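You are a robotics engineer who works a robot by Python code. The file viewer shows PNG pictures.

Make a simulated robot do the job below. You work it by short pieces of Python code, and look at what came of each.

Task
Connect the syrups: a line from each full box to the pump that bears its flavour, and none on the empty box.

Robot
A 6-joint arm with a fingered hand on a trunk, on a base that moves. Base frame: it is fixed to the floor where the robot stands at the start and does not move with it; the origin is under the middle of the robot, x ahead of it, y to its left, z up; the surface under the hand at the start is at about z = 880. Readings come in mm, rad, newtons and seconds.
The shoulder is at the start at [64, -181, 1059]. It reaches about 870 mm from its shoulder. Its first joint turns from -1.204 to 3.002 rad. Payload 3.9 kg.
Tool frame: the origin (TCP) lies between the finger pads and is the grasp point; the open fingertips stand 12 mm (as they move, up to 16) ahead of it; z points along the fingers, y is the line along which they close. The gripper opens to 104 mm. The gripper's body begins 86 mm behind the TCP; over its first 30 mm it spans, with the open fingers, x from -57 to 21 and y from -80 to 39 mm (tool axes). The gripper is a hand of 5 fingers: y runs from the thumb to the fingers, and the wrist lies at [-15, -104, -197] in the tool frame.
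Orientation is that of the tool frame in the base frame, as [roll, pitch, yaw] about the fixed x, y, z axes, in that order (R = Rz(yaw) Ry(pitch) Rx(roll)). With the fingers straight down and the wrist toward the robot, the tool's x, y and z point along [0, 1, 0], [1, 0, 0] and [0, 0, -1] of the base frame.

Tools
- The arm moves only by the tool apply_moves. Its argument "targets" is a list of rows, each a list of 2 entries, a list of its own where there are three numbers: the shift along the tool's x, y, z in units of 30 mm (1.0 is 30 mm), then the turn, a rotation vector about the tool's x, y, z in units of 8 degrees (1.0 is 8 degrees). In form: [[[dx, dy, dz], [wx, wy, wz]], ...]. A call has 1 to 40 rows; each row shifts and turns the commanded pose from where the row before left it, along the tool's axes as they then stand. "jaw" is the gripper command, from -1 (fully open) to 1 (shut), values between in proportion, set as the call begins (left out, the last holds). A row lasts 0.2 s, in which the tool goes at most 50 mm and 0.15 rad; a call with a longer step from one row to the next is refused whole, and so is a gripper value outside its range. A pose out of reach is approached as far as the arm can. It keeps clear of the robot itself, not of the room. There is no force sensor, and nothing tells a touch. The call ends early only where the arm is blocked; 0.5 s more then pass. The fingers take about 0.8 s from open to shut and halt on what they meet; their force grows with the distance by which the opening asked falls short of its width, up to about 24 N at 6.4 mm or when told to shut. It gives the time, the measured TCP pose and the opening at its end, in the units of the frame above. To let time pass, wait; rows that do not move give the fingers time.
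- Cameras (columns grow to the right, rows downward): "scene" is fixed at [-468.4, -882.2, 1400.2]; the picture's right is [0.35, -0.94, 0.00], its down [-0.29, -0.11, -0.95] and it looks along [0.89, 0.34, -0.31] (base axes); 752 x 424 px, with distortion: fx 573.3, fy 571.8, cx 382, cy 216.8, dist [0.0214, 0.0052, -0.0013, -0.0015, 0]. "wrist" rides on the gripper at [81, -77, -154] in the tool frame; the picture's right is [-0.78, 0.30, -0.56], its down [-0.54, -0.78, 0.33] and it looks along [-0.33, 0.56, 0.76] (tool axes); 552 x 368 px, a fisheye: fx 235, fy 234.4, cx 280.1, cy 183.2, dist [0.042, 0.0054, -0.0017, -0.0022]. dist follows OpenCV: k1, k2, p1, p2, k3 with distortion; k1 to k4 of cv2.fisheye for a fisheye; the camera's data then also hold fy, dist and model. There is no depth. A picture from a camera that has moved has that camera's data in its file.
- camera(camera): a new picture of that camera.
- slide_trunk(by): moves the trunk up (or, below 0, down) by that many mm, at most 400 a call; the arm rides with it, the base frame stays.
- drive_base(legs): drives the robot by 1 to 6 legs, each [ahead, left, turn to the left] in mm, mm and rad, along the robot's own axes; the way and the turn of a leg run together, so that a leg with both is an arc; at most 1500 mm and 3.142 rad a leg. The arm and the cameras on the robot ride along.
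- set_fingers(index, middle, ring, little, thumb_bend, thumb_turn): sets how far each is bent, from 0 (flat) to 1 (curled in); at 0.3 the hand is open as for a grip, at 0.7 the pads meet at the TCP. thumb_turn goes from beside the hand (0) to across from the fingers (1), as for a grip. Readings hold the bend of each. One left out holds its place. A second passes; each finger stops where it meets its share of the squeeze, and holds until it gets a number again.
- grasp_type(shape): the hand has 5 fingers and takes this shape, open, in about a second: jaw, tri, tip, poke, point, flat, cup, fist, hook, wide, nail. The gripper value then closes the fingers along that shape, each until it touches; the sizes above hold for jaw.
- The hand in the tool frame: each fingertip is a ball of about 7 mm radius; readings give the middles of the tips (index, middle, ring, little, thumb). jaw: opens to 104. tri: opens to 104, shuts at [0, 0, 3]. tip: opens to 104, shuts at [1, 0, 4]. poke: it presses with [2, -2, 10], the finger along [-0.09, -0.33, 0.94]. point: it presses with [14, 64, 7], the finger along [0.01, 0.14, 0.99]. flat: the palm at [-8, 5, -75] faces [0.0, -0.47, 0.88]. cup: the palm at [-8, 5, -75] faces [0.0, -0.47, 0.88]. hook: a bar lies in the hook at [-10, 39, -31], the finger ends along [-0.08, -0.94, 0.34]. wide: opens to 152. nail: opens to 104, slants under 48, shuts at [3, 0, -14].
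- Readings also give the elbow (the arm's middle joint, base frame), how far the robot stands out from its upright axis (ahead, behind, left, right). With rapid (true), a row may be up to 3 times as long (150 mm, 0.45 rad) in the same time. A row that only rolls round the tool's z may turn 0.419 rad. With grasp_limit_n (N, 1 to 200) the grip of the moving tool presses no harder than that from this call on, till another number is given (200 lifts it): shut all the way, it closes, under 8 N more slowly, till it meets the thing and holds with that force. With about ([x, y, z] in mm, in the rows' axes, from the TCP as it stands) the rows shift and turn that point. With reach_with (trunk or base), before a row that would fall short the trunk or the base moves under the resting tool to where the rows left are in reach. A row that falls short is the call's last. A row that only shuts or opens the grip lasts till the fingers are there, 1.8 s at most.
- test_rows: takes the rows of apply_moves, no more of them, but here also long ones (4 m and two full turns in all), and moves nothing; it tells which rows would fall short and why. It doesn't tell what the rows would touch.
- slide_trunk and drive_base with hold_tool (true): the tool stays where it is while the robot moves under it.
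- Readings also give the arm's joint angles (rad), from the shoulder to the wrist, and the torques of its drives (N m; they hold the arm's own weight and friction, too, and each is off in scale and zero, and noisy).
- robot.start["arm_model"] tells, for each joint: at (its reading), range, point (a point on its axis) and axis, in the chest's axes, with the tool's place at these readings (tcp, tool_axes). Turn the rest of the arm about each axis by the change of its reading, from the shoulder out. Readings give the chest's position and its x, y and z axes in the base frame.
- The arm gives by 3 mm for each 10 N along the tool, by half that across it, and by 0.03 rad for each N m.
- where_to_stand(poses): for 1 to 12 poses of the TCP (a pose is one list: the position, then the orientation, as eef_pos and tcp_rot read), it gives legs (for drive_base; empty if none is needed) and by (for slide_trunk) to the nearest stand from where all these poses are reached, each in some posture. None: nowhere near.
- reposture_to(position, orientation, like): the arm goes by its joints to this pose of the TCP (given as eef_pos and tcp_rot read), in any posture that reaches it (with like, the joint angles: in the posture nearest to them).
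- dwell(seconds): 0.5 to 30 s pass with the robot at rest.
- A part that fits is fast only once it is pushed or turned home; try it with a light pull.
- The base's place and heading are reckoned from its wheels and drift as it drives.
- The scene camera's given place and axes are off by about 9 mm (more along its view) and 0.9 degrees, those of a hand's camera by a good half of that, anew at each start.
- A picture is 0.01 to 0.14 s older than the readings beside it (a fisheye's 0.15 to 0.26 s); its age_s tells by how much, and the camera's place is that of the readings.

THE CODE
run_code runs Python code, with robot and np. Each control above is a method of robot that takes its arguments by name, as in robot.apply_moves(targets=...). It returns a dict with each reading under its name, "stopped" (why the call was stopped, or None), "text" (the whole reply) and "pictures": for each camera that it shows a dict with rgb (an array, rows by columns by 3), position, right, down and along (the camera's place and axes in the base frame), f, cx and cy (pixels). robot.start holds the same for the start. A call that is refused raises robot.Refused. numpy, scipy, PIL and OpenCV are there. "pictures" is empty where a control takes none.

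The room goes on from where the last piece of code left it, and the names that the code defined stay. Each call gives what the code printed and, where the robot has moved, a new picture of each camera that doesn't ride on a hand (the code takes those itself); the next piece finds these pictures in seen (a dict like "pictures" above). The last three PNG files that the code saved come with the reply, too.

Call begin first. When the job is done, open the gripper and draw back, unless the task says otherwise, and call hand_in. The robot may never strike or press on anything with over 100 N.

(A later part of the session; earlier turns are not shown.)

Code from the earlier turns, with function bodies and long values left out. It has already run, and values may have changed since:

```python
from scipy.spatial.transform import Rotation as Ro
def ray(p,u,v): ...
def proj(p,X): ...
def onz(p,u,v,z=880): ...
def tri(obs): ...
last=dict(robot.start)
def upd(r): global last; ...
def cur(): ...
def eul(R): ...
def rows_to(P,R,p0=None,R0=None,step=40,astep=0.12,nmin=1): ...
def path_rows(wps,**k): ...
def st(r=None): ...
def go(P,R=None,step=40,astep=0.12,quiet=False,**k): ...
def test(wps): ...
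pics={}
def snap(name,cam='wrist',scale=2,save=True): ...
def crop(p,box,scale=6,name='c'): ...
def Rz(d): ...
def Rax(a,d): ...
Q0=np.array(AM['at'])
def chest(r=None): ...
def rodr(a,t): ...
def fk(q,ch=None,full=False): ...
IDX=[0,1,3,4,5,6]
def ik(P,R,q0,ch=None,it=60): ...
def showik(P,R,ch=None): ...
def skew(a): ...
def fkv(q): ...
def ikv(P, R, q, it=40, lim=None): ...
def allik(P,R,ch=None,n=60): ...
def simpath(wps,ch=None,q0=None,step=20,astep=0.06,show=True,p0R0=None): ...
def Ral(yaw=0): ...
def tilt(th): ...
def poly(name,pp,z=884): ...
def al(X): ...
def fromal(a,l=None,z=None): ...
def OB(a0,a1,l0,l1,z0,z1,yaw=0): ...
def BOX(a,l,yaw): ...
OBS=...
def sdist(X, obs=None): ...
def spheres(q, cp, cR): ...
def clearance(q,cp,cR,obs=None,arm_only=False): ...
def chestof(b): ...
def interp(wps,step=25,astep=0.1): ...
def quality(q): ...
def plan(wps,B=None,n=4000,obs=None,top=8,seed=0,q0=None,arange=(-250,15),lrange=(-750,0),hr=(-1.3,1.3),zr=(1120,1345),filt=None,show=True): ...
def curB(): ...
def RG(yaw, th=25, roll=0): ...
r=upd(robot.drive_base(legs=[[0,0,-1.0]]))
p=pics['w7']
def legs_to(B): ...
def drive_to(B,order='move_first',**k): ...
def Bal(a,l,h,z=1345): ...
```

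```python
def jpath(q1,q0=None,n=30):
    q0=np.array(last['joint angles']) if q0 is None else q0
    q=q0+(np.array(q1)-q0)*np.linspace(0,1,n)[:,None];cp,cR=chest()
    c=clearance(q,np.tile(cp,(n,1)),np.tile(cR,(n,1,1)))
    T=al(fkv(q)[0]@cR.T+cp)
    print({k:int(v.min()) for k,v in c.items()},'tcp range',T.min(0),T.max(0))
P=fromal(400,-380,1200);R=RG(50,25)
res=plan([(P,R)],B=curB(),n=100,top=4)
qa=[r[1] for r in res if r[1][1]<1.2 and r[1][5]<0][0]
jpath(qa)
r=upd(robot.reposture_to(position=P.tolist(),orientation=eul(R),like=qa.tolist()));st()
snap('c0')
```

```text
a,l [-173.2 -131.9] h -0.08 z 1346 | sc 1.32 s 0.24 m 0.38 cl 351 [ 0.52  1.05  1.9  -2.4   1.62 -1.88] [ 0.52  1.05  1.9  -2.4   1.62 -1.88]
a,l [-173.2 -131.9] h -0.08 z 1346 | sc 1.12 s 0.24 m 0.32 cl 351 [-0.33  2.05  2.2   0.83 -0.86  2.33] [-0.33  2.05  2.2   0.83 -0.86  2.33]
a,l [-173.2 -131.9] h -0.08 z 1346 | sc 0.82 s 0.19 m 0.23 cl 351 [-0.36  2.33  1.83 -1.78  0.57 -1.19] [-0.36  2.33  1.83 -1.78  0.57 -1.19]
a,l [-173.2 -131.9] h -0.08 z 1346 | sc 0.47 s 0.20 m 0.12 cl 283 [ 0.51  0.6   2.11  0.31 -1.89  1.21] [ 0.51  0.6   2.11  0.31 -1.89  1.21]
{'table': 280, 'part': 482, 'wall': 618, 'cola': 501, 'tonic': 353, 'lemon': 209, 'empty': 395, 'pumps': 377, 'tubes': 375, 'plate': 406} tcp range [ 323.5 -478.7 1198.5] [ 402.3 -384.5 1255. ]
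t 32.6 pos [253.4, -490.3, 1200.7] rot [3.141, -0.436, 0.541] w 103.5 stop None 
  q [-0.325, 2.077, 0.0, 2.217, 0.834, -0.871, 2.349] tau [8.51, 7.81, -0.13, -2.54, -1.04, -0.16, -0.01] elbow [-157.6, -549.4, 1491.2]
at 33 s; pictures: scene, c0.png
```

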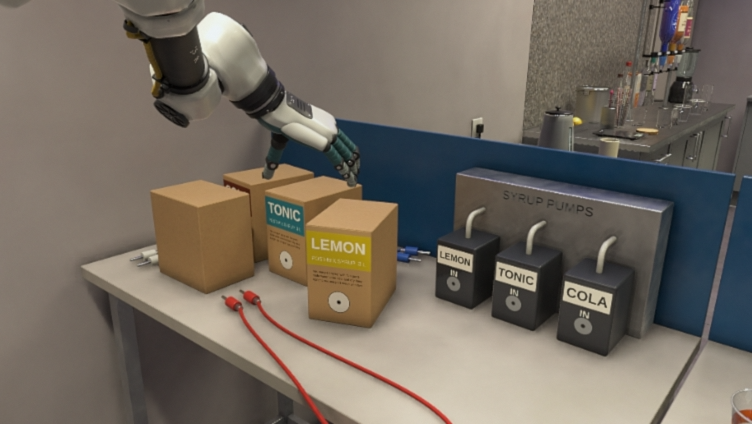

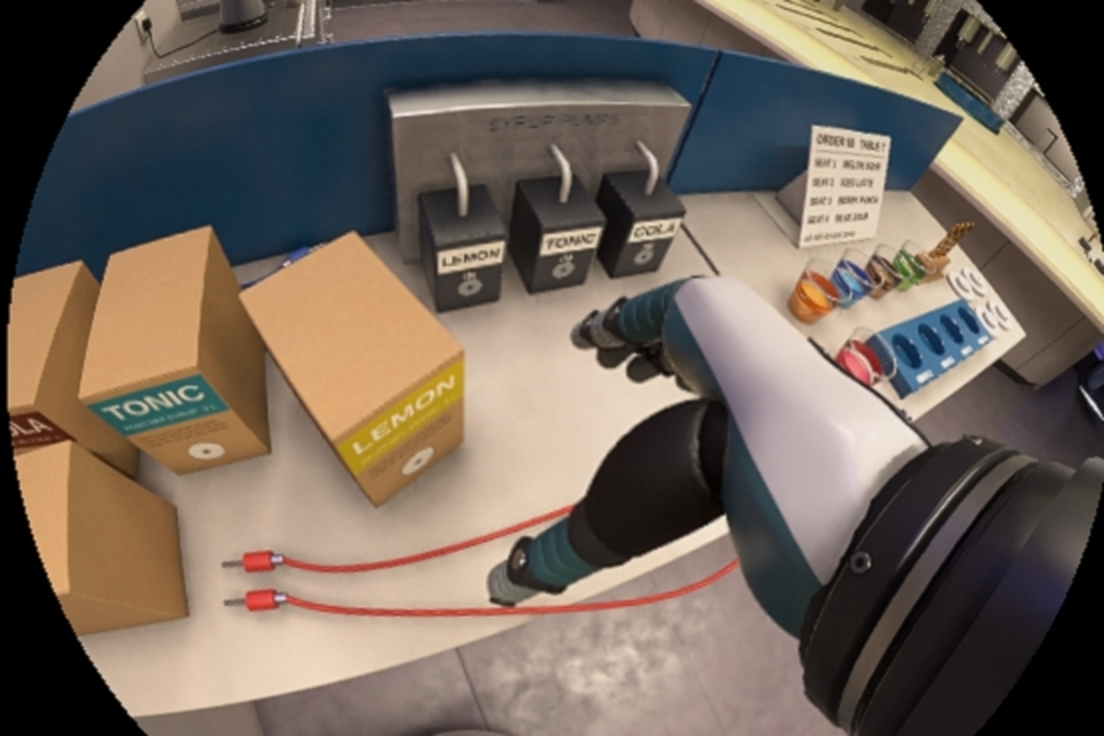

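```python
print(r['text'][-600:])
qa=np.array([0.5,0.25,0,1.8,0.1,-1.45,1.0])
P,R=fk(qa);print(al(P),al(R.T).round(2).tolist());showik(P,R);jpath(qa)
```

```text
]
grip_width: 103.5
shape: jaw
bend: [0.3, 0.3, 0.3, 0.3, 0.3, 0.97]
fingertips: [[6.5, 57.9, 2.3], [-10.4, 58.8, 4.0], [-28.0, 58.8, 0.1], [-42.9, 56.4, -18.5], [0.8, -59.4, 2.3]]
joint angles: [-0.325, 2.077, 0.0, 2.217, 0.834, -0.871, 2.349]
joint torques: [8.51, 7.81, -0.13, -2.54, -1.04, -0.16, -0.01]
elbow: [-157.6, -549.4, 1491.2]
trunk travel left (down, up): [-449.0, 8.0]
robot x, y, heading: [-206.6, -68.3, -0.083]
stands out: [546.0, 309.0, 288.0, 557.0]
chest position: [-236.2, -74.7, 1345.6]
chest axes: [[0.9965, -0.0841, -0.0007], [0.0841, 0.9964, 0.0037], [0.0004, -0.0038, 1.0]]
[ 480.8 -289.3 1112.5] [[0.42, 0.72, 0.55], [0.85, -0.52, 0.02], [0.3, 0.46, -0.84]]
  q [-0.87  2.48  0.    1.79  0.03 -0.42 -2.89] elbow [  -9.7 -475.2 1491.7] wrist [ 198.4 -423.4 1266.6]
  q [ 0.51  0.63  0.    1.68 -2.67  1.32 -2.12] elbow [ -73.5 -462.9 1127.2] wrist [ 198.4 -423.4 1266.6]
  q [ 0.5   0.25  0.    1.8   0.1  -1.45  1.  ] elbow [ -39.6 -351.7 1079.3] wrist [ 198.5 -423.4 1266.7]
{'table': 236, 'part': 396, 'wall': 569, 'cola': 371, 'tonic': 207, 'lemon': 69, 'empty': 278, 'pumps': 263, 'tubes': 275, 'plate': 311} tcp range [ 399.  -477.9 1112.4] [ 480.8 -289.3 1224.5]
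at 33 s; pictures: none, as the robot has not moved
```

```python
P=fromal(410,-330,1130);showik(P,R)
qa=[q for q in allik(P,R) if q[1]<1.2 and q[5]<0][0];jpath(qa)
r=upd(robot.reposture_to(position=P.tolist(),orientation=eul(R),like=qa.tolist()));st()
snap('c1')
```

```text
q [-0.65  2.09  0.    2.11  0.22 -0.63  2.83] elbow [-113.9 -551.8 1459.5] wrist [ 118.2 -438.8 1284.1]
  q [ 0.3   0.98  0.    1.92 -2.43  1.27 -1.87] elbow [-153.2 -536.  1178.9] wrist [ 118.2 -438.9 1284.1]
  q [ 0.29  0.51  0.    2.12  0.29 -1.54  1.19] elbow [-115.7 -424.8 1077.5] wrist [ 118.3 -438.8 1284.2]
{'table': 258, 'part': 467, 'wall': 610, 'cola': 440, 'tonic': 283, 'lemon': 139, 'empty': 328, 'pumps': 330, 'tubes': 342, 'plate': 382} tcp range [ 399.  -433.5 1130. ] [ 410.9 -329.9 1207.2]
t 34.1 pos [281.5, -445.0, 1129.3] rot [3.113, -0.581, 0.701] w 103.5 stop None 
  q [-0.642, 2.103, 0.0, 2.117, 0.229, -0.642, 2.836] tau [9.28, 6.25, -0.09, -2.33, -0.62, -0.3, 0.01] elbow [-112.8, -550.6, 1463.5]
at 34 s; pictures: scene, c1.png
```

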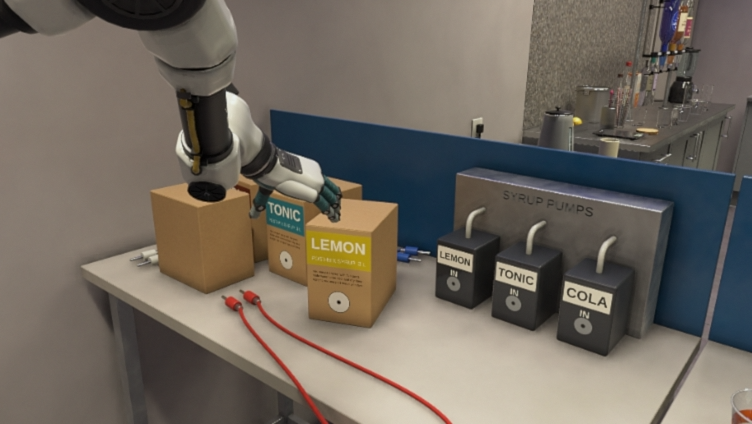

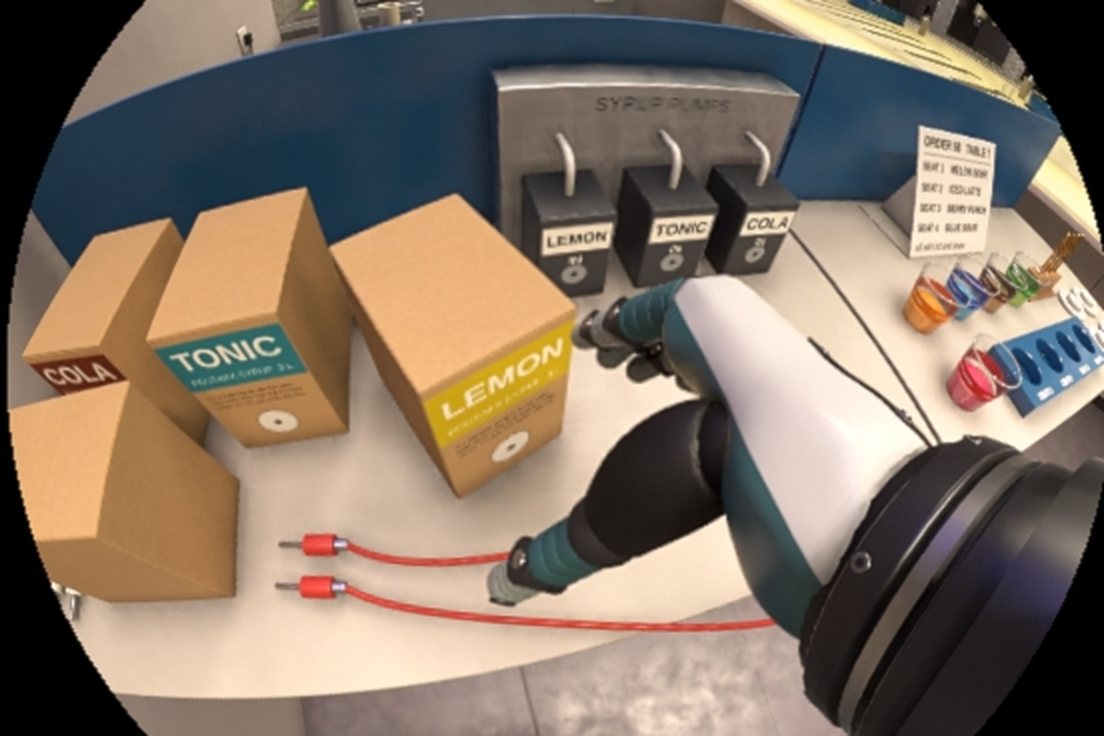

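```python
for P,R in [(fromal(400,-300,1100),RG(20)),(fromal(420,-400,1050),RG(20)),(fromal(460,-347,922),RG(22)),(fromal(440,-110,1000),RG(90)),(fromal(440,-110,1150),RG(90))]:
    print(al(P));showik(P,R);r=robot.test_rows(targets=path_rows([(P,R)],step=150,astep=.4));print(r['text'].split('fingertips')[0])
    print(robot.where_to_stand(poses=[list(P)+eul(R)])['text'])
```

```text
[ 400. -300. 1100.]
  q [ 0.46  0.34  0.    2.04  2.85  1.99 -1.79] elbow [ -55.4 -378.2 1080.3] wrist [ 181.7 -311.1 1272.5]
  q [ 0.47 -0.1   0.    1.83 -0.71 -1.74  1.31] elbow [ -33.4 -237.3 1066.5] wrist [ 181.8 -311.1 1272.5]
would fall short: row 1, 2 (row 1: joint 6 at its end (1 is at the shoulder); short by 12.0 mm and 0.175 rad; another posture of the arm reaches the last pose; with reach_with the robot looks for a place from which the rows are in reach)

legs: []
by: 0.0
[ 420. -400. 1050.]
  q [-0.93  2.49  0.    2.01  0.73 -0.89 -2.98] elbow [  -0.9 -474.3 1480.5] wrist [ 168.1 -412.1 1222.4]
  q [ 0.34  0.25  0.    1.8  -0.35 -1.65  1.47] elbow [ -83.4 -349.4 1054.8] wrist [ 168.2 -412.1 1222.5]
would fall short: row 1, 2 (row 1: joint 6 at its end (1 is at the shoulder); short by 12.0 mm and 0.087 rad; another posture of the arm reaches the last pose; with reach_with the robot looks for a place from which the rows are in reach)

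legs: []
by: 0.0
[ 460. -347.  922.]
  q [ 0.35  0.09  0.    1.36 -0.53 -1.24  1.62] elbow [ -72.7 -295.  1047.2] wrist [ 219.7 -378.5 1094.5]
would fall short: row 1, 2 (row 1: joint 6 at its end (1 is at the shoulder); short by 79.0 mm and 0.227 rad; another posture of the arm reaches the last pose; with reach_with the robot looks for a place from which the rows are in reach)

legs: []
by: 0.0
[ 440. -110. 1000.]
  q [ 0.48  0.19  0.    1.48 -2.76  1.23 -2.76] elbow [ -40.7 -330.5 1071.6] wrist [ 249.8 -304.9 1172.4]
  q [ 0.48 -0.14  0.    1.58  0.05 -1.31  0.42] elbow [ -31.9 -223.9 1068.6] wrist [ 249.9 -304.9 1172.5]
would fall short: row 1, 2 (row 1: joint 6 at its end (1 is at the shoulder); short by 97.0 mm and 0.209 rad; another posture of the arm reaches the last pose; with reach_with the robot looks for a place from which the rows are in reach)

legs: []
by: 0.0
[ 440. -110. 1150.]
  q [ 0.72  0.21  0.    1.63 -2.75  1.6  -2.66] elbow [  17.8 -343.6 1122.8] wrist [ 249.8 -304.9 1322.4]
  q [ 0.72 -0.16  0.    1.72  0.02 -1.69  0.46] elbow [  29.2 -222.6 1119.6] wrist [ 249.9 -304.9 1322.5]
would fall short: row 1, 2 (row 1: joint 6 at its end (1 is at the shoulder); short by 58.0 mm and 0.14 rad; another posture of the arm reaches the last pose; with reach_with the robot looks for a place from which the rows are in reach)

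legs: []
by: 0.0
at 34 s; pictures: scene
```

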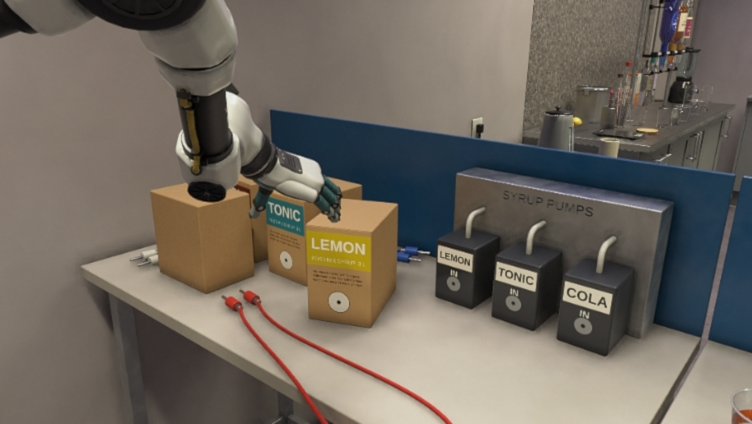

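```python
P=fromal(400,-320,1100);R=RG(18);showik(P,R)
qa=[q for q in allik(P,R) if q[1]<1.2 and q[5]<0][0];jpath(qa)
try:
    r=upd(robot.reposture_to(position=P.tolist(),orientation=eul(R),like=qa.tolist()));st()
    snap('c2')
except robot.Refused as e: print(e)
```

```text
q [ 0.47 -0.04  0.    1.84 -0.67 -1.77  1.34] elbow [ -35.7 -256.3 1064.5] wrist [ 178.9 -326.6 1272.5]
{'table': 228, 'part': 457, 'wall': 508, 'cola': 384, 'tonic': 268, 'lemon': 140, 'empty': 276, 'pumps': 332, 'tubes': 340, 'plate': 378} tcp range [ 399.9 -537.1 1095.5] [ 446.4 -320.  1207.9]
it found no way there; nothing moved
at 34 s; pictures: scene
```

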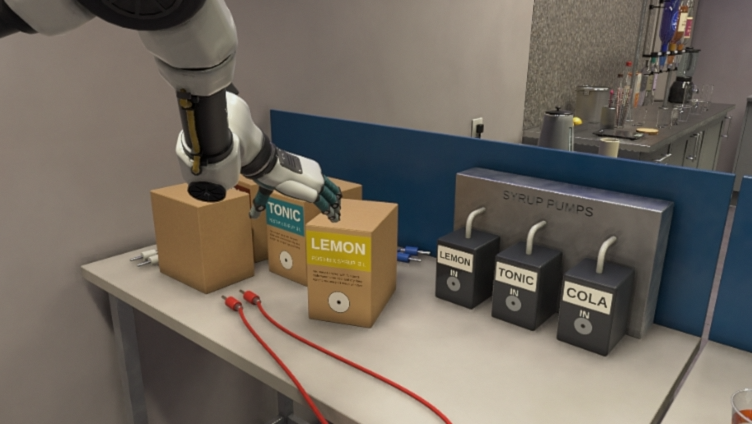

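```python
def jgo(q1,n=4,tol=0.15):
    q0=np.array(last['joint angles'])
    for i in range(1,n+1):
        q=q0+(np.array(q1)-q0)*i/n;P,R=fk(q)
        P,R=to_rep(P,R)
        try:
            r=upd(robot.reposture_to(position=P.tolist(),orientation=eul(R),like=q.tolist()))
        except robot.Refused as e:
            print('refused',i,e);return False
        err=np.abs(np.array(r['joint angles'])-q).max()
        print(i,np.array2string(q,precision=2),r['joint angles'],r['stopped'])
        if err>tol*4 or r['stopped']: return False
    return True
def to_rep(P,R): return P,R
jgo(qa,5);st()
```

```text
1 [-0.42  1.67  0.    2.06  0.05 -0.87  2.54] [-0.424, 1.691, 0.0, 2.072, 0.047, -0.885, 2.553] None
2 [-0.2   1.25  0.    2.01 -0.13 -1.09  2.24] [-0.227, 1.29, 0.0, 2.019, -0.127, -1.105, 2.281] None
3 [ 0.02  0.82  0.    1.95 -0.31 -1.32  1.94] [-0.653, 1.794, 0.0, 2.04, 0.047, -1.351, 2.962] None
t 39.3 pos [227.4, -643.4, 1161.4] rot [2.608, -0.714, 0.306] w 103.5 stop None 
  q [-0.653, 1.794, 0.0, 2.04, 0.047, -1.351, 2.962] tau [7.8, 8.11, -0.16, -0.73, -0.87, -0.53, -0.06] elbow [-170.2, -579.2, 1387.1]
at 39 s; pictures: scene
```

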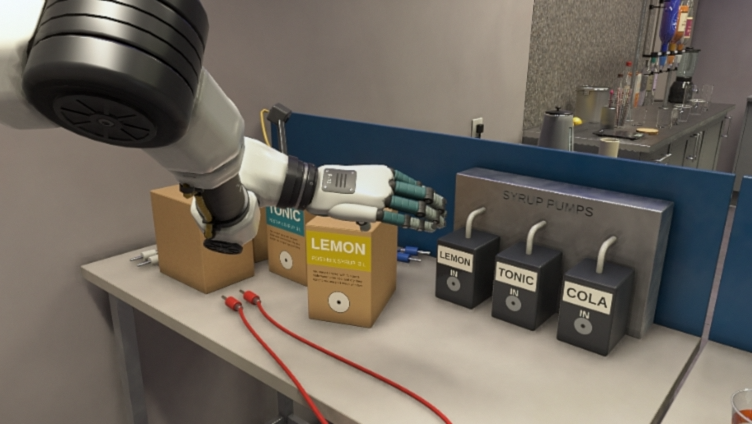

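```python
q2=np.array([-0.227,1.29,0,2.019,-0.127,-1.105,2.281])
jpath(q2);jpath(qa,q2)
jgo(q2,1)
jpath(qa)
P=fromal(400,-320,1100);R=RG(18)
try:
    r=upd(robot.reposture_to(position=P.tolist(),orientation=eul(R),like=qa.tolist()));st()
    snap('c2')
except robot.Refused as e: print(e)
```

```text
{'table': 284, 'part': 483, 'wall': 664, 'cola': 542, 'tonic': 402, 'lemon': 232, 'empty': 426, 'pumps': 371, 'tubes': 374, 'plate': 407} tcp range [ 423.1 -535.2 1163.2] [ 438.8 -514.  1205.7]
{'table': 227, 'part': 483, 'wall': 508, 'cola': 384, 'tonic': 268, 'lemon': 144, 'empty': 276, 'pumps': 350, 'tubes': 367, 'plate': 407} tcp range [ 399.8 -540.8 1094.8] [ 438.8 -320.4 1205.7]
1 [-0.23  1.29  0.    2.02 -0.13 -1.1   2.28] [-0.241, 1.321, 0.0, 2.032, -0.119, -1.119, 2.304] None
{'table': 227, 'part': 485, 'wall': 509, 'cola': 385, 'tonic': 269, 'lemon': 145, 'empty': 276, 'pumps': 351, 'tubes': 368, 'plate': 409} tcp range [ 399.5 -542.6 1095.1] [ 437.2 -320.6 1209.7]
it found no way there; nothing moved
at 41 s; pictures: scene
```

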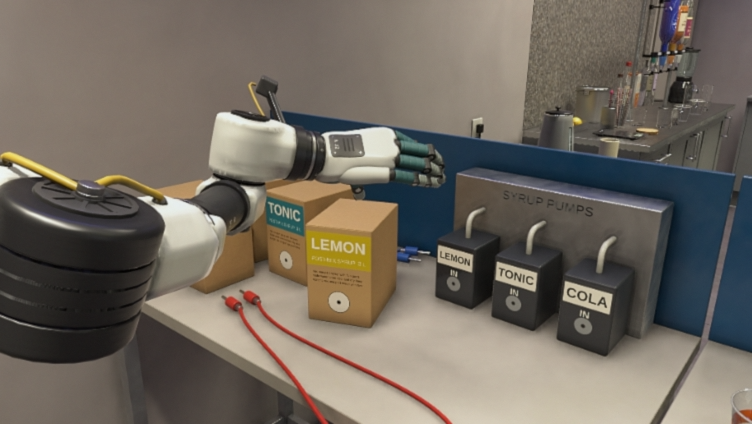

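```python
def detJ(q):
    q=np.atleast_2d(q);p,Rm,pts,axs=fkv(q)
    J=np.concatenate([np.cross(axs,p[:,None]-pts)/300,axs],2).transpose(0,2,1)[:,:,IDX]
    return np.linalg.det(J)
qc=np.array(last['joint angles'])
print(np.array2string(detJ(qc+(qa-qc)*np.linspace(0,1,11)[:,None]),precision=2),detJ(Q0))
rs=np.random.RandomState(3)
c=[]
for i in range(300):
    q=qc+(qa-qc)*rs.uniform(0.3,1)+rs.normal(0,0.25,7);q[2]=0
    s,m=quality(q[None])
    if s[0]<0.15 or m[0]<0.2 or np.sign(detJ(q)[0])!=np.sign(detJ(qa)[0]):continue
    P,R=fk(q);A=al(P)
    if not(250<A[0]<520 and 1100<A[2]<1350 and -650<A[1]<-380):continue
    sol=allik(P,R,n=40)
    c.append((len(sol),np.abs(q-qc).max(),q,A))
c.sort(key=lambda x:(x[0],x[1]))
for x in c[:8]:print(x[0],round(x[1],2),np.array2string(x[2],precision=2),x[3])
```

```text
[ 0.02 -0.09 -0.2  -0.33 -0.45 -0.58 -0.7  -0.81 -0.9  -0.98 -1.03] [0.6]
1 0.42 [ 0.07  0.9   0.    1.84 -0.18 -0.98  2.11] [ 477.7 -520.4 1190.9]
1 0.59 [-0.01  0.74  0.    1.86 -0.61 -0.91  1.95] [ 450.7 -487.4 1174.1]
1 0.9 [ 0.25  0.42  0.    1.96 -0.6  -1.54  1.51] [ 402.6 -480.8 1156.7]
1 0.92 [ 0.65  0.4   0.    2.15 -0.42 -1.75  1.52] [ 406.6 -430.3 1346.3]
1 0.94 [ 0.38  0.38  0.    1.97 -0.52 -1.42  1.42] [ 443.9 -441.8 1216.7]
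1 0.99 [ 0.51  0.33  0.    1.86 -0.27 -1.8   1.56] [ 437.8 -411.2 1145.9]
1 1.04 [ 0.2   0.28  0.    2.26 -0.92 -1.8   1.66] [ 296.9 -471.2 1208.1]
1 1.06 [-0.19  0.39  0.    2.23 -1.18 -1.48  1.49] [ 261.5 -493.4 1181.4]
at 41 s; pictures: none, as the robot has not moved
```

```python
for x in c[:6]:
    q=x[2];jpath(q)
    if jgo(q,1): break
st();print(detJ(last['joint angles']))
```

```text
{'table': 296, 'part': 447, 'wall': 647, 'cola': 563, 'tonic': 401, 'lemon': 217, 'empty': 452, 'pumps': 331, 'tubes': 332, 'plate': 367} tcp range [ 437.2 -528.2 1190.9] [ 477.7 -511.8 1209.7]
refused 1 it found no way there; nothing moved
{'table': 267, 'part': 474, 'wall': 638, 'cola': 508, 'tonic': 374, 'lemon': 202, 'empty': 391, 'pumps': 350, 'tubes': 355, 'plate': 393} tcp range [ 437.2 -514.9 1174.1] [ 450.7 -487.4 1209.7]
refused 1 it found no way there; nothing moved
{'table': 254, 'part': 485, 'wall': 607, 'cola': 484, 'tonic': 357, 'lemon': 218, 'empty': 368, 'pumps': 378, 'tubes': 378, 'plate': 409} tcp range [ 402.6 -535.9 1156.7] [ 437.2 -480.8 1209.7]
refused 1 it found no way there; nothing moved
{'table': 255, 'part': 485, 'wall': 597, 'cola': 540, 'tonic': 418, 'lemon': 249, 'empty': 385, 'pumps': 378, 'tubes': 378, 'plate': 409} tcp range [ 406.6 -518.4 1209.7] [ 437.2 -430.3 1346.3]
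refused 1 it found no way there; nothing moved
{'table': 251, 'part': 482, 'wall': 601, 'cola': 490, 'tonic': 356, 'lemon': 222, 'empty': 374, 'pumps': 378, 'tubes': 378, 'plate': 408} tcp range [ 433.8 -523.6 1209.7] [ 443.9 -441.8 1216.7]
refused 1 it found no way there; nothing moved
{'table': 247, 'part': 473, 'wall': 593, 'cola': 472, 'tonic': 319, 'lemon': 171, 'empty': 356, 'pumps': 341, 'tubes': 349, 'plate': 390} tcp range [ 427.6 -551.2 1144.8] [ 437.8 -411.2 1210.4]
refused 1 it found no way there; nothing moved
t 41.0 pos [247.3, -628.6, 1206.7] rot [2.531, -0.708, 0.598] w 103.5 stop None 
  q [-0.241, 1.321, 0.0, 2.032, -0.119, -1.119, 2.304] tau [5.73, 9.66, 0.02, 2.26, -1.21, -0.01, 0.01] elbow [-228.8, -574.0, 1257.4]
[0.]
at 41 s; pictures: scene
```

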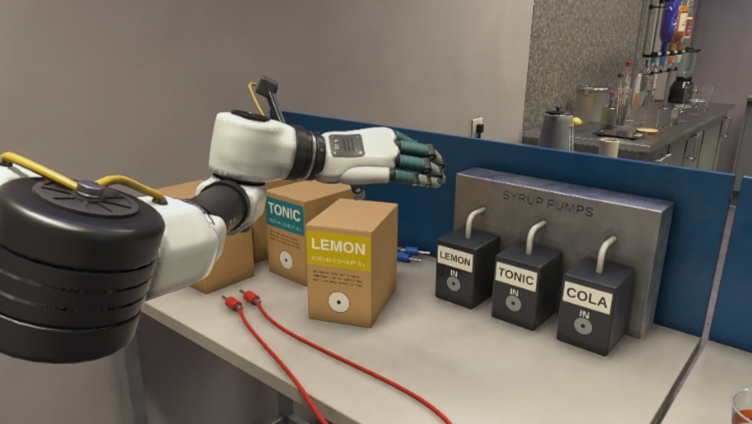

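```python
def jrows(q1,n=10):
    q0=np.array(last['joint angles']);Pm,Rm=fk(q0);Pc,Rc=cur()
    wps=[]
    for i in range(1,n+1):
        P,R=fk(q0+(np.array(q1)-q0)*i/n);wps.append((P+Pc-Pm,Rc@Rm.T@R))
    return path_rows(wps,step=45,astep=0.14)
for q in [qa,c[0][2],c[1][2],c[2][2],c[4][2]]:
    rows=jrows(q,6);r=robot.test_rows(targets=rows);print(len(rows),r['text'].split('fingertips')[0])
print({k:v for k,v in r.items() if k not in('text','pictures')})
```

```text
9 every row is in reach

6 every row is in reach

6 every row is in reach

6 every row is in reach

6 every row is in reach

{'stopped': None, 'every row is in reach': '', 'fingertips at the last pose, as now bent (base frame)': [[284.0, -617.0, 1238.0], [272.0, -623.0, 1227.0], [257.0, -627.0, 1219.0], [233.0, -624.0, 1221.0], [277.0, -511.0, 1187.0]]}
at 41 s; pictures: scene
```

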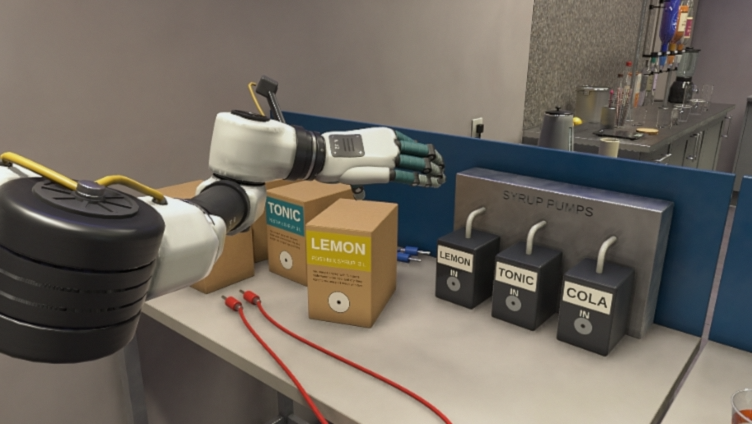

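```python
rows=jrows(qa,12)
r=upd(robot.apply_moves(targets=rows));st();print(detJ(last['joint angles']))
snap('c2')
```

```text
t 44.1 pos [275.4, -436.3, 1094.9] rot [-3.133, -0.439, -0.024] w 103.5 stop None 
  q [0.461, -0.03, 0.0, 1.833, -0.658, -1.765, 1.353] tau [12.08, 0.8, 0.14, 6.77, -0.9, 0.45, 0.02] elbow [-36.8, -257.7, 1064.6]
[-1.]
at 44 s; pictures: scene, c2.png
```

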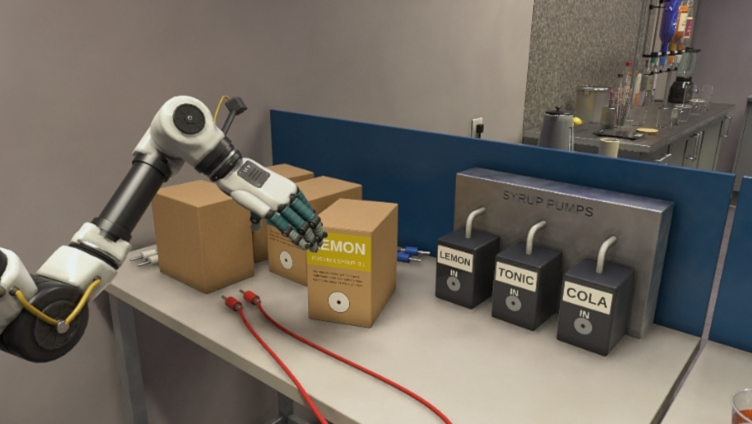

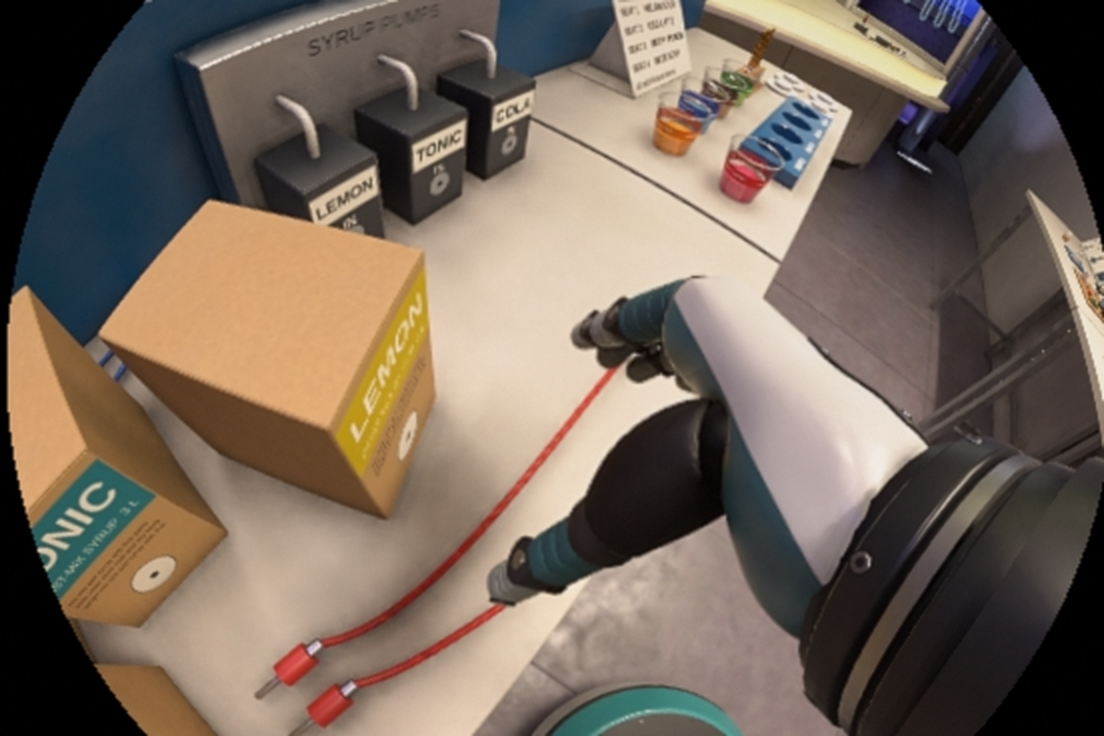

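```python
OBS['tonic']=BOX(680,-110,-2);OBS['lemon']=BOX(600,-295,22);OBS['empty']=BOX(485,62,90)
def fing_spheres():
    T=np.array(last['fingertips'],float);base=np.array([[10,28,-66],[-10,30,-66],[-29,28,-68],[-46,22,-74],[0,-42,-75]],float)
    S=[np.r_[t,8] for t in T]
    for i,(t,b) in enumerate(zip(T,base)):
        m=(t+b)/2;m[1]+= (10 if i<4 else -8);S.append(np.r_[m,13])
    return np.array(S)
def check(wps,obs=None,verbose=True):
    cp,cR=chest();q=np.array(last['joint angles']);Pm,Rm=fk(q);Pc,Rc=cur()
    ps=interp([(Pc,Rc)]+list(wps),step=15,astep=0.06);qs=[];ok=True
    for P,R in ps:
        qq,e=ikv((cR.T@(P+Pm-Pc-cp))[None],(cR.T@Rm@Rc.T@R)[None],q[None],it=8)
        if e[0]>0.01 or np.abs(qq[0]-q).max()>0.6:
            print(' IK FAIL at',al(P),np.array2string(qq[0],precision=2));ok=False;break
        q=qq[0];qs.append(q)
    qs=np.array(qs);n=len(qs)
    c=clearance(qs,np.tile(cp,(n,1)),np.tile(cR,(n,1,1)),obs)
    F=fing_spheres();X=np.array([F[:,:3]@R.T+P for P,R in ps]);f={k:(v-F[:,3]).min() for k,v in sdist(X,obs).items()}
    s,m=quality(qs)
    c={k:int(v.min()) for k,v in c.items()};f={k:int(v) for k,v in f.items()}
    if verbose:print(' chk ok',ok,'s %.2f m %.2f'%(s.min(),m.min()),'arm',{k:v for k,v in c.items() if v<60},'fing',{k:v for k,v in f.items() if v<40},np.array2string(q[IDX],precision=2))
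    return ok and m.min()>0.03,min(c.values()),min(f.values())
def sgo(wps,amin=15,fmin=10,obs=None,step=35,astep=0.1,hold=2,**k):
    wps=[(np.array(P,float),R) for P,R in wps]
    ok,c,f=check(wps,obs)
    if not ok or c<amin or f<fmin: print('NOT MOVED');return False
    rows=path_rows(wps,step=step,astep=astep)+[[[0,0,0],[0,0,0]]]*hold
    for i in range(0,len(rows),40):
        r=upd(robot.apply_moves(targets=rows[i:i+40],**k))
        if r['stopped']:print('STOPPED',r['stopped']);break
    P,R=cur();Rt=[w[1] for w in wps if w[1] is not None]
    print(' at',al(P),'err',al(P-wps[-1][0]),'rot err deg',np.degrees(al(Ro.from_matrix(R@Rt[-1].T).as_rotvec())) if Rt else '','w',r['grip_width'])
    return not r['stopped']
V=[('c3',400,-420,1040,35,25),('c4',420,-430,970,50,25),('c5',500,-480,1000,25,25),('c6',400,-420,1060,60,40)]
for n,a,l,z,y,t in V:
    if sgo([(fromal(a,l,z),RG(y,t))]): snap(n)
```

```text
chk ok True s 0.30 m 0.24 arm {} fing {} [ 0.16  0.49  1.96 -0.02 -1.54  1.42]
 at [ 399.7 -420.7 1040.1] err [-0.3 -0.7  0.1] rot err deg [0.1 0.1 0.2] w 103.5
 chk ok True s 0.30 m 0.47 arm {} fing {} [ 0.08  0.56  1.77  0.18 -1.17  1.24]
 at [ 420.3 -430.2  970.2] err [ 0.3 -0.2  0.2] rot err deg [-0.2 -0.  -0.1] w 103.5
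 chk ok True s 0.37 m 0.72 arm {} fing {} [ 0.45  0.43  1.37 -0.13 -1.29  1.45]
 at [ 500.1 -478.6 1000. ] err [0.1 1.4 0. ] rot err deg [0.1 0.  0.1] w 103.5
 chk ok True s 0.10 m 0.51 arm {} fing {} [-0.27  1.15  2.01  0.51 -0.72  1.69]
 at [ 398.9 -421.1 1061.6] err [-1.1 -1.1  1.6] rot err deg [-0.1  0.1  0. ] w 103.5
at 53 s; pictures: scene, c4.png, c5.png, c6.png
```

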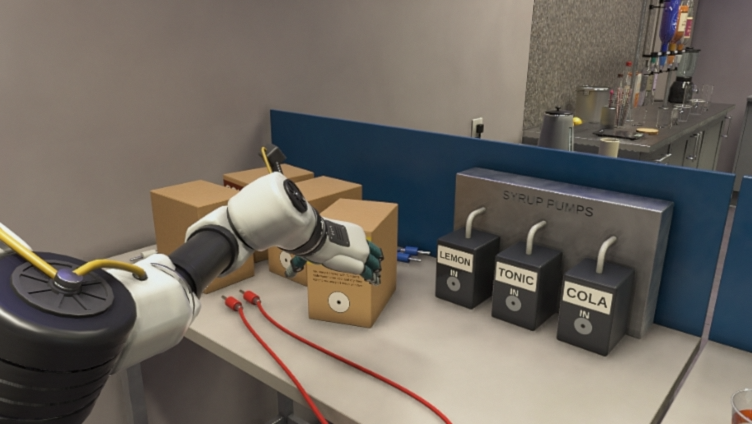

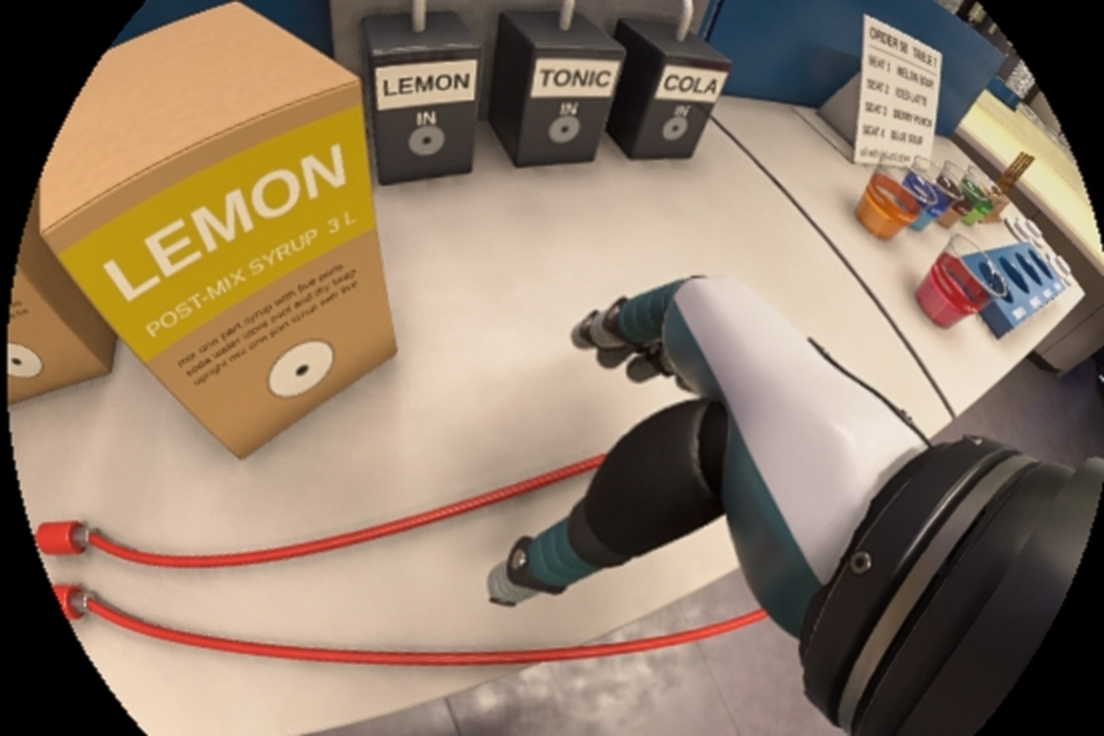

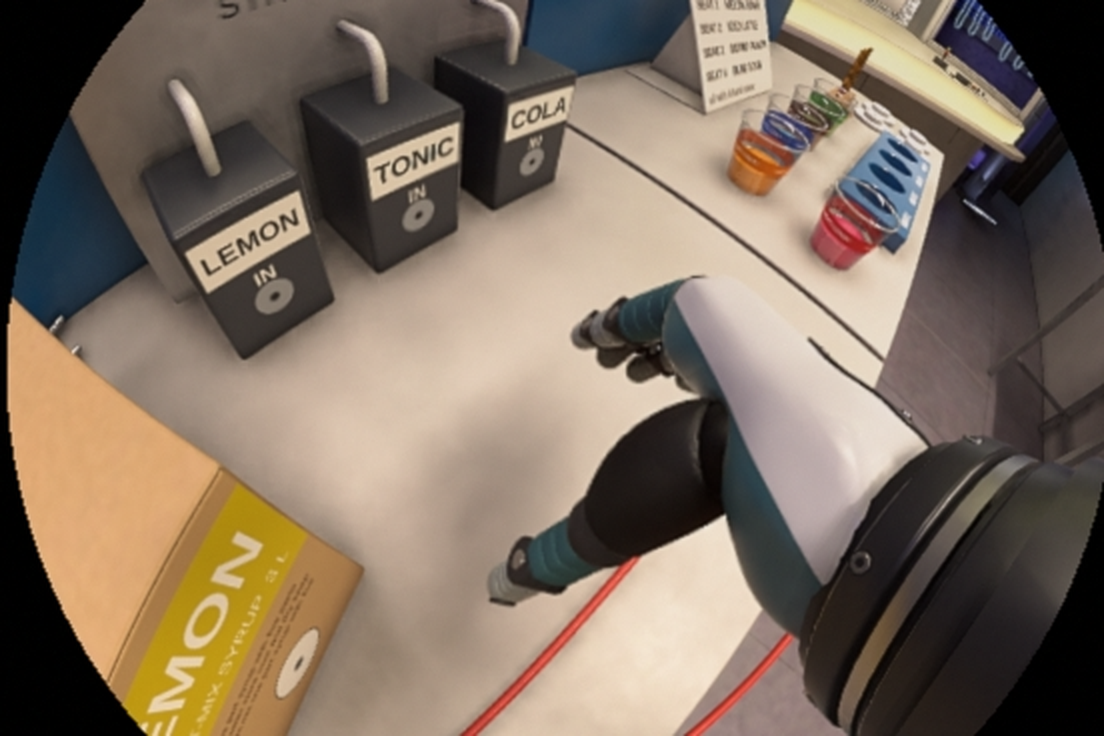

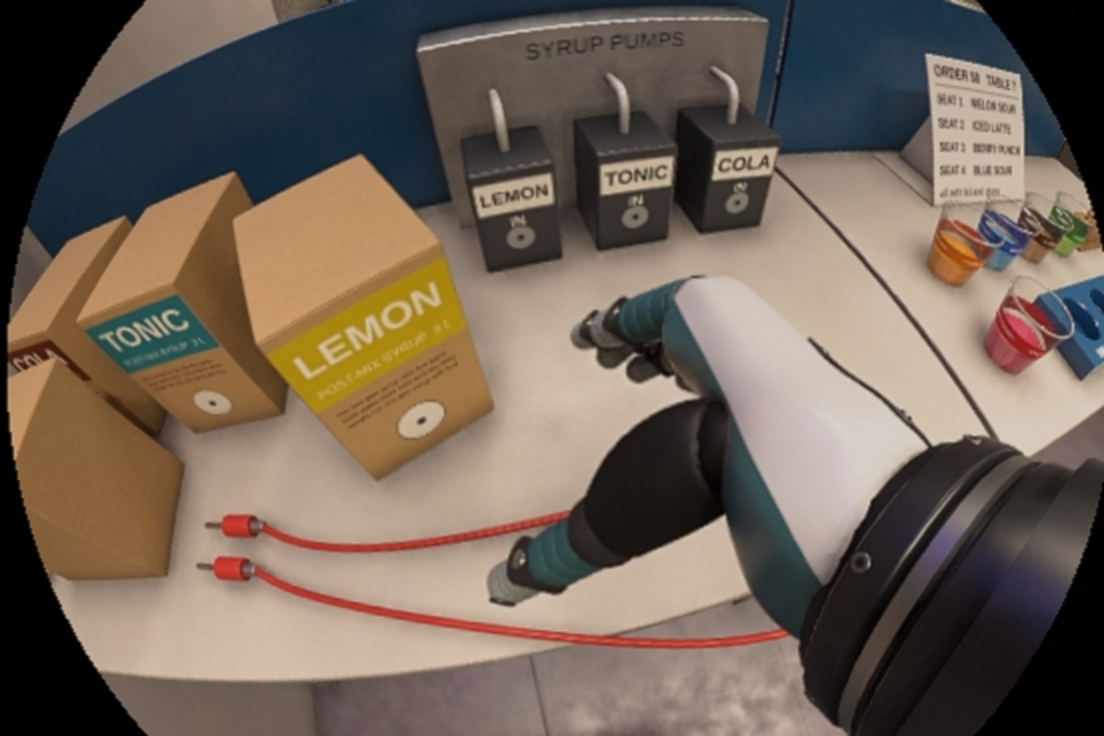

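```python
V=[('c7',390,-300,1120,45,20),('c8',390,-200,1120,70,15),('c9',400,-170,1020,70,25)]
for n,a,l,z,y,t in V:
    if sgo([(fromal(a,l,z),RG(y,t))]): snap(n)
```

```text
chk ok True s 0.11 m 0.18 arm {} fing {} [ 0.48  0.03  1.99 -0.38 -1.82  0.93]
 at [ 390.4 -300.1 1118.8] err [ 0.4 -0.1 -1.2] rot err deg [ 0.4 -0.2  0.2] w 103.5
 chk ok True s 0.34 m 0.18 arm {} fing {} [ 0.55 -0.2   1.93 -0.37 -1.78  0.52]
 at [ 389.  -200.  1119.1] err [-1.  -0.  -0.9] rot err deg [-0.3 -0.  -0.2] w 103.5
 chk ok True s 0.38 m 0.20 arm {} fing {} [ 0.32 -0.18  1.85 -0.23 -1.4   0.68]
 at [ 395.8 -179.7 1055.3] err [-4.2 -9.7 35.3] rot err deg [-3.4  1.4  0.1] w 103.5
at 58 s; pictures: scene, c7.png, c8.png, c9.png
```

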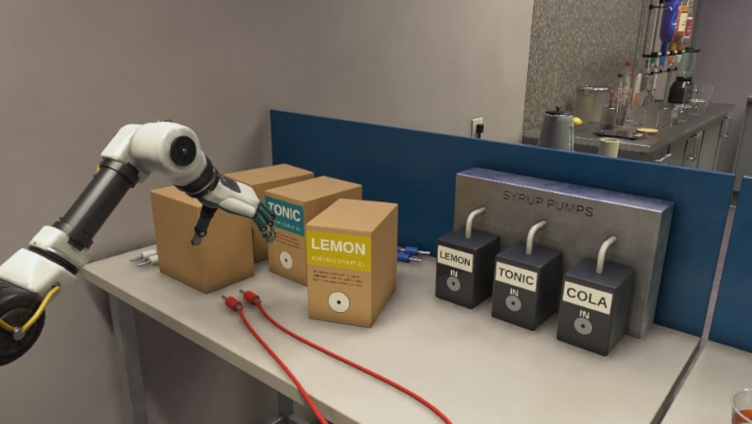

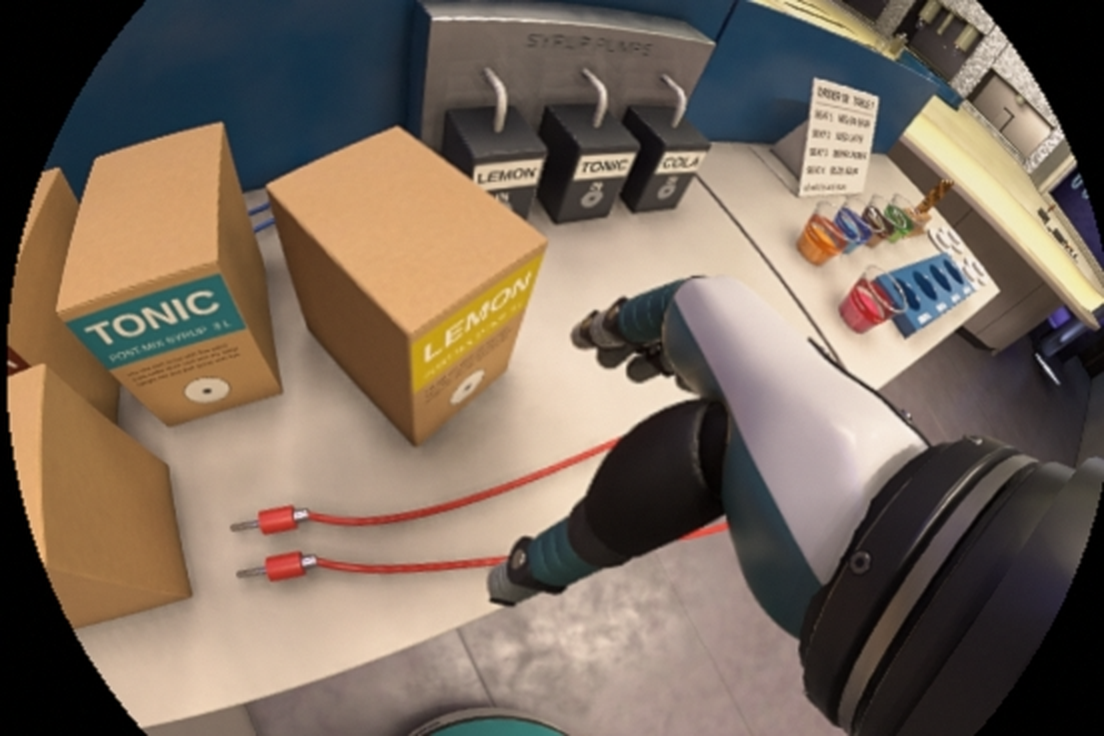

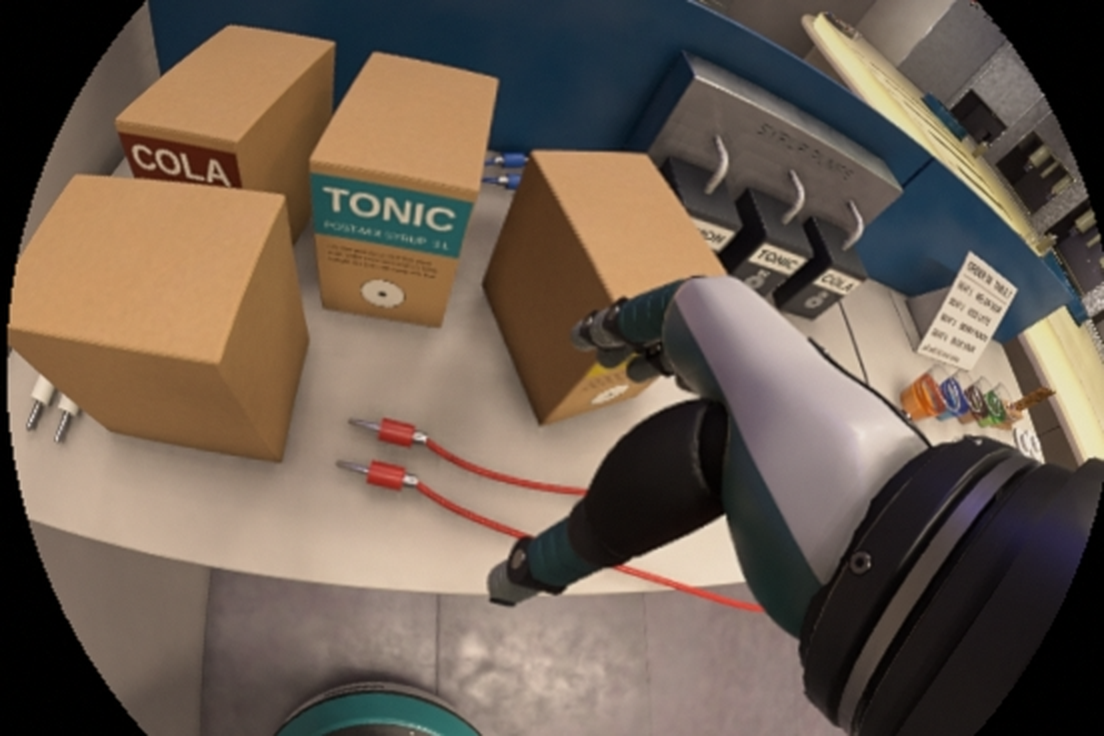

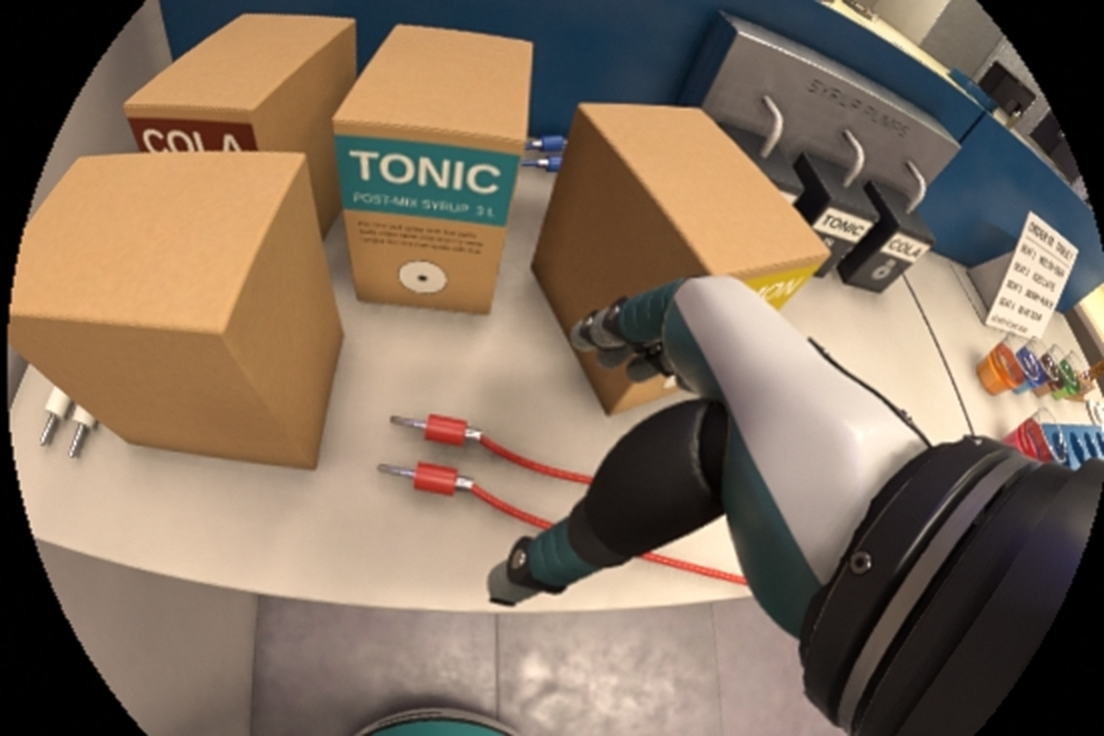

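```python
print(last['text'])
print([k for k in last.keys()])
```

```text
time: 58.3
eef_pos: [315.7, -298.8, 1055.3]
tcp_rot: [-3.139, -0.373, 0.89]
grip_width: 103.5
shape: jaw
bend: [0.3, 0.3, 0.3, 0.3, 0.3, 0.97]
fingertips: [[6.5, 57.9, 2.3], [-10.4, 58.8, 4.0], [-28.0, 58.8, 0.1], [-42.9, 56.4, -18.5], [0.8, -59.4, 2.3]]
joint angles: [0.391, -0.19, 0.0, 1.892, -0.274, -1.546, 0.63]
joint torques: [11.71, -0.57, -0.06, 7.73, -0.64, 0.48, -0.02]
elbow: [-56.1, -204.8, 1057.3]
out of reach, approached as far as the arm can: row 3 (row 3: the arm would meet the robot's body; short by 35.0 mm and 0.052 rad)
joints allow a turn about the tool's z of: [0.0, -2.443]
trunk travel left (down, up): [-449.0, 8.0]
robot x, y, heading: [-206.6, -68.3, -0.083]
stands out: [604.0, 309.0, 288.0, 287.0]
chest position: [-236.3, -72.8, 1347.6]
chest axes: [[0.9965, -0.0842, -0.0013], [0.0842, 0.9964, 0.0016], [0.0012, -0.0017, 1.0]]
['stopped', 'text', 'time', 'eef_pos', 'tcp_rot', 'grip_width', 'shape', 'bend', 'fingertips', 'joint angles', 'joint torques', 'elbow', 'out of reach, approached as far as the arm can', "joints allow a turn about the tool's z of", 'trunk travel left (down, up)', 'robot x, y, heading', 'stands out', 'chest position', 'chest axes', 'pictures']
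at 58 s; pictures: none, as the robot has not moved
```

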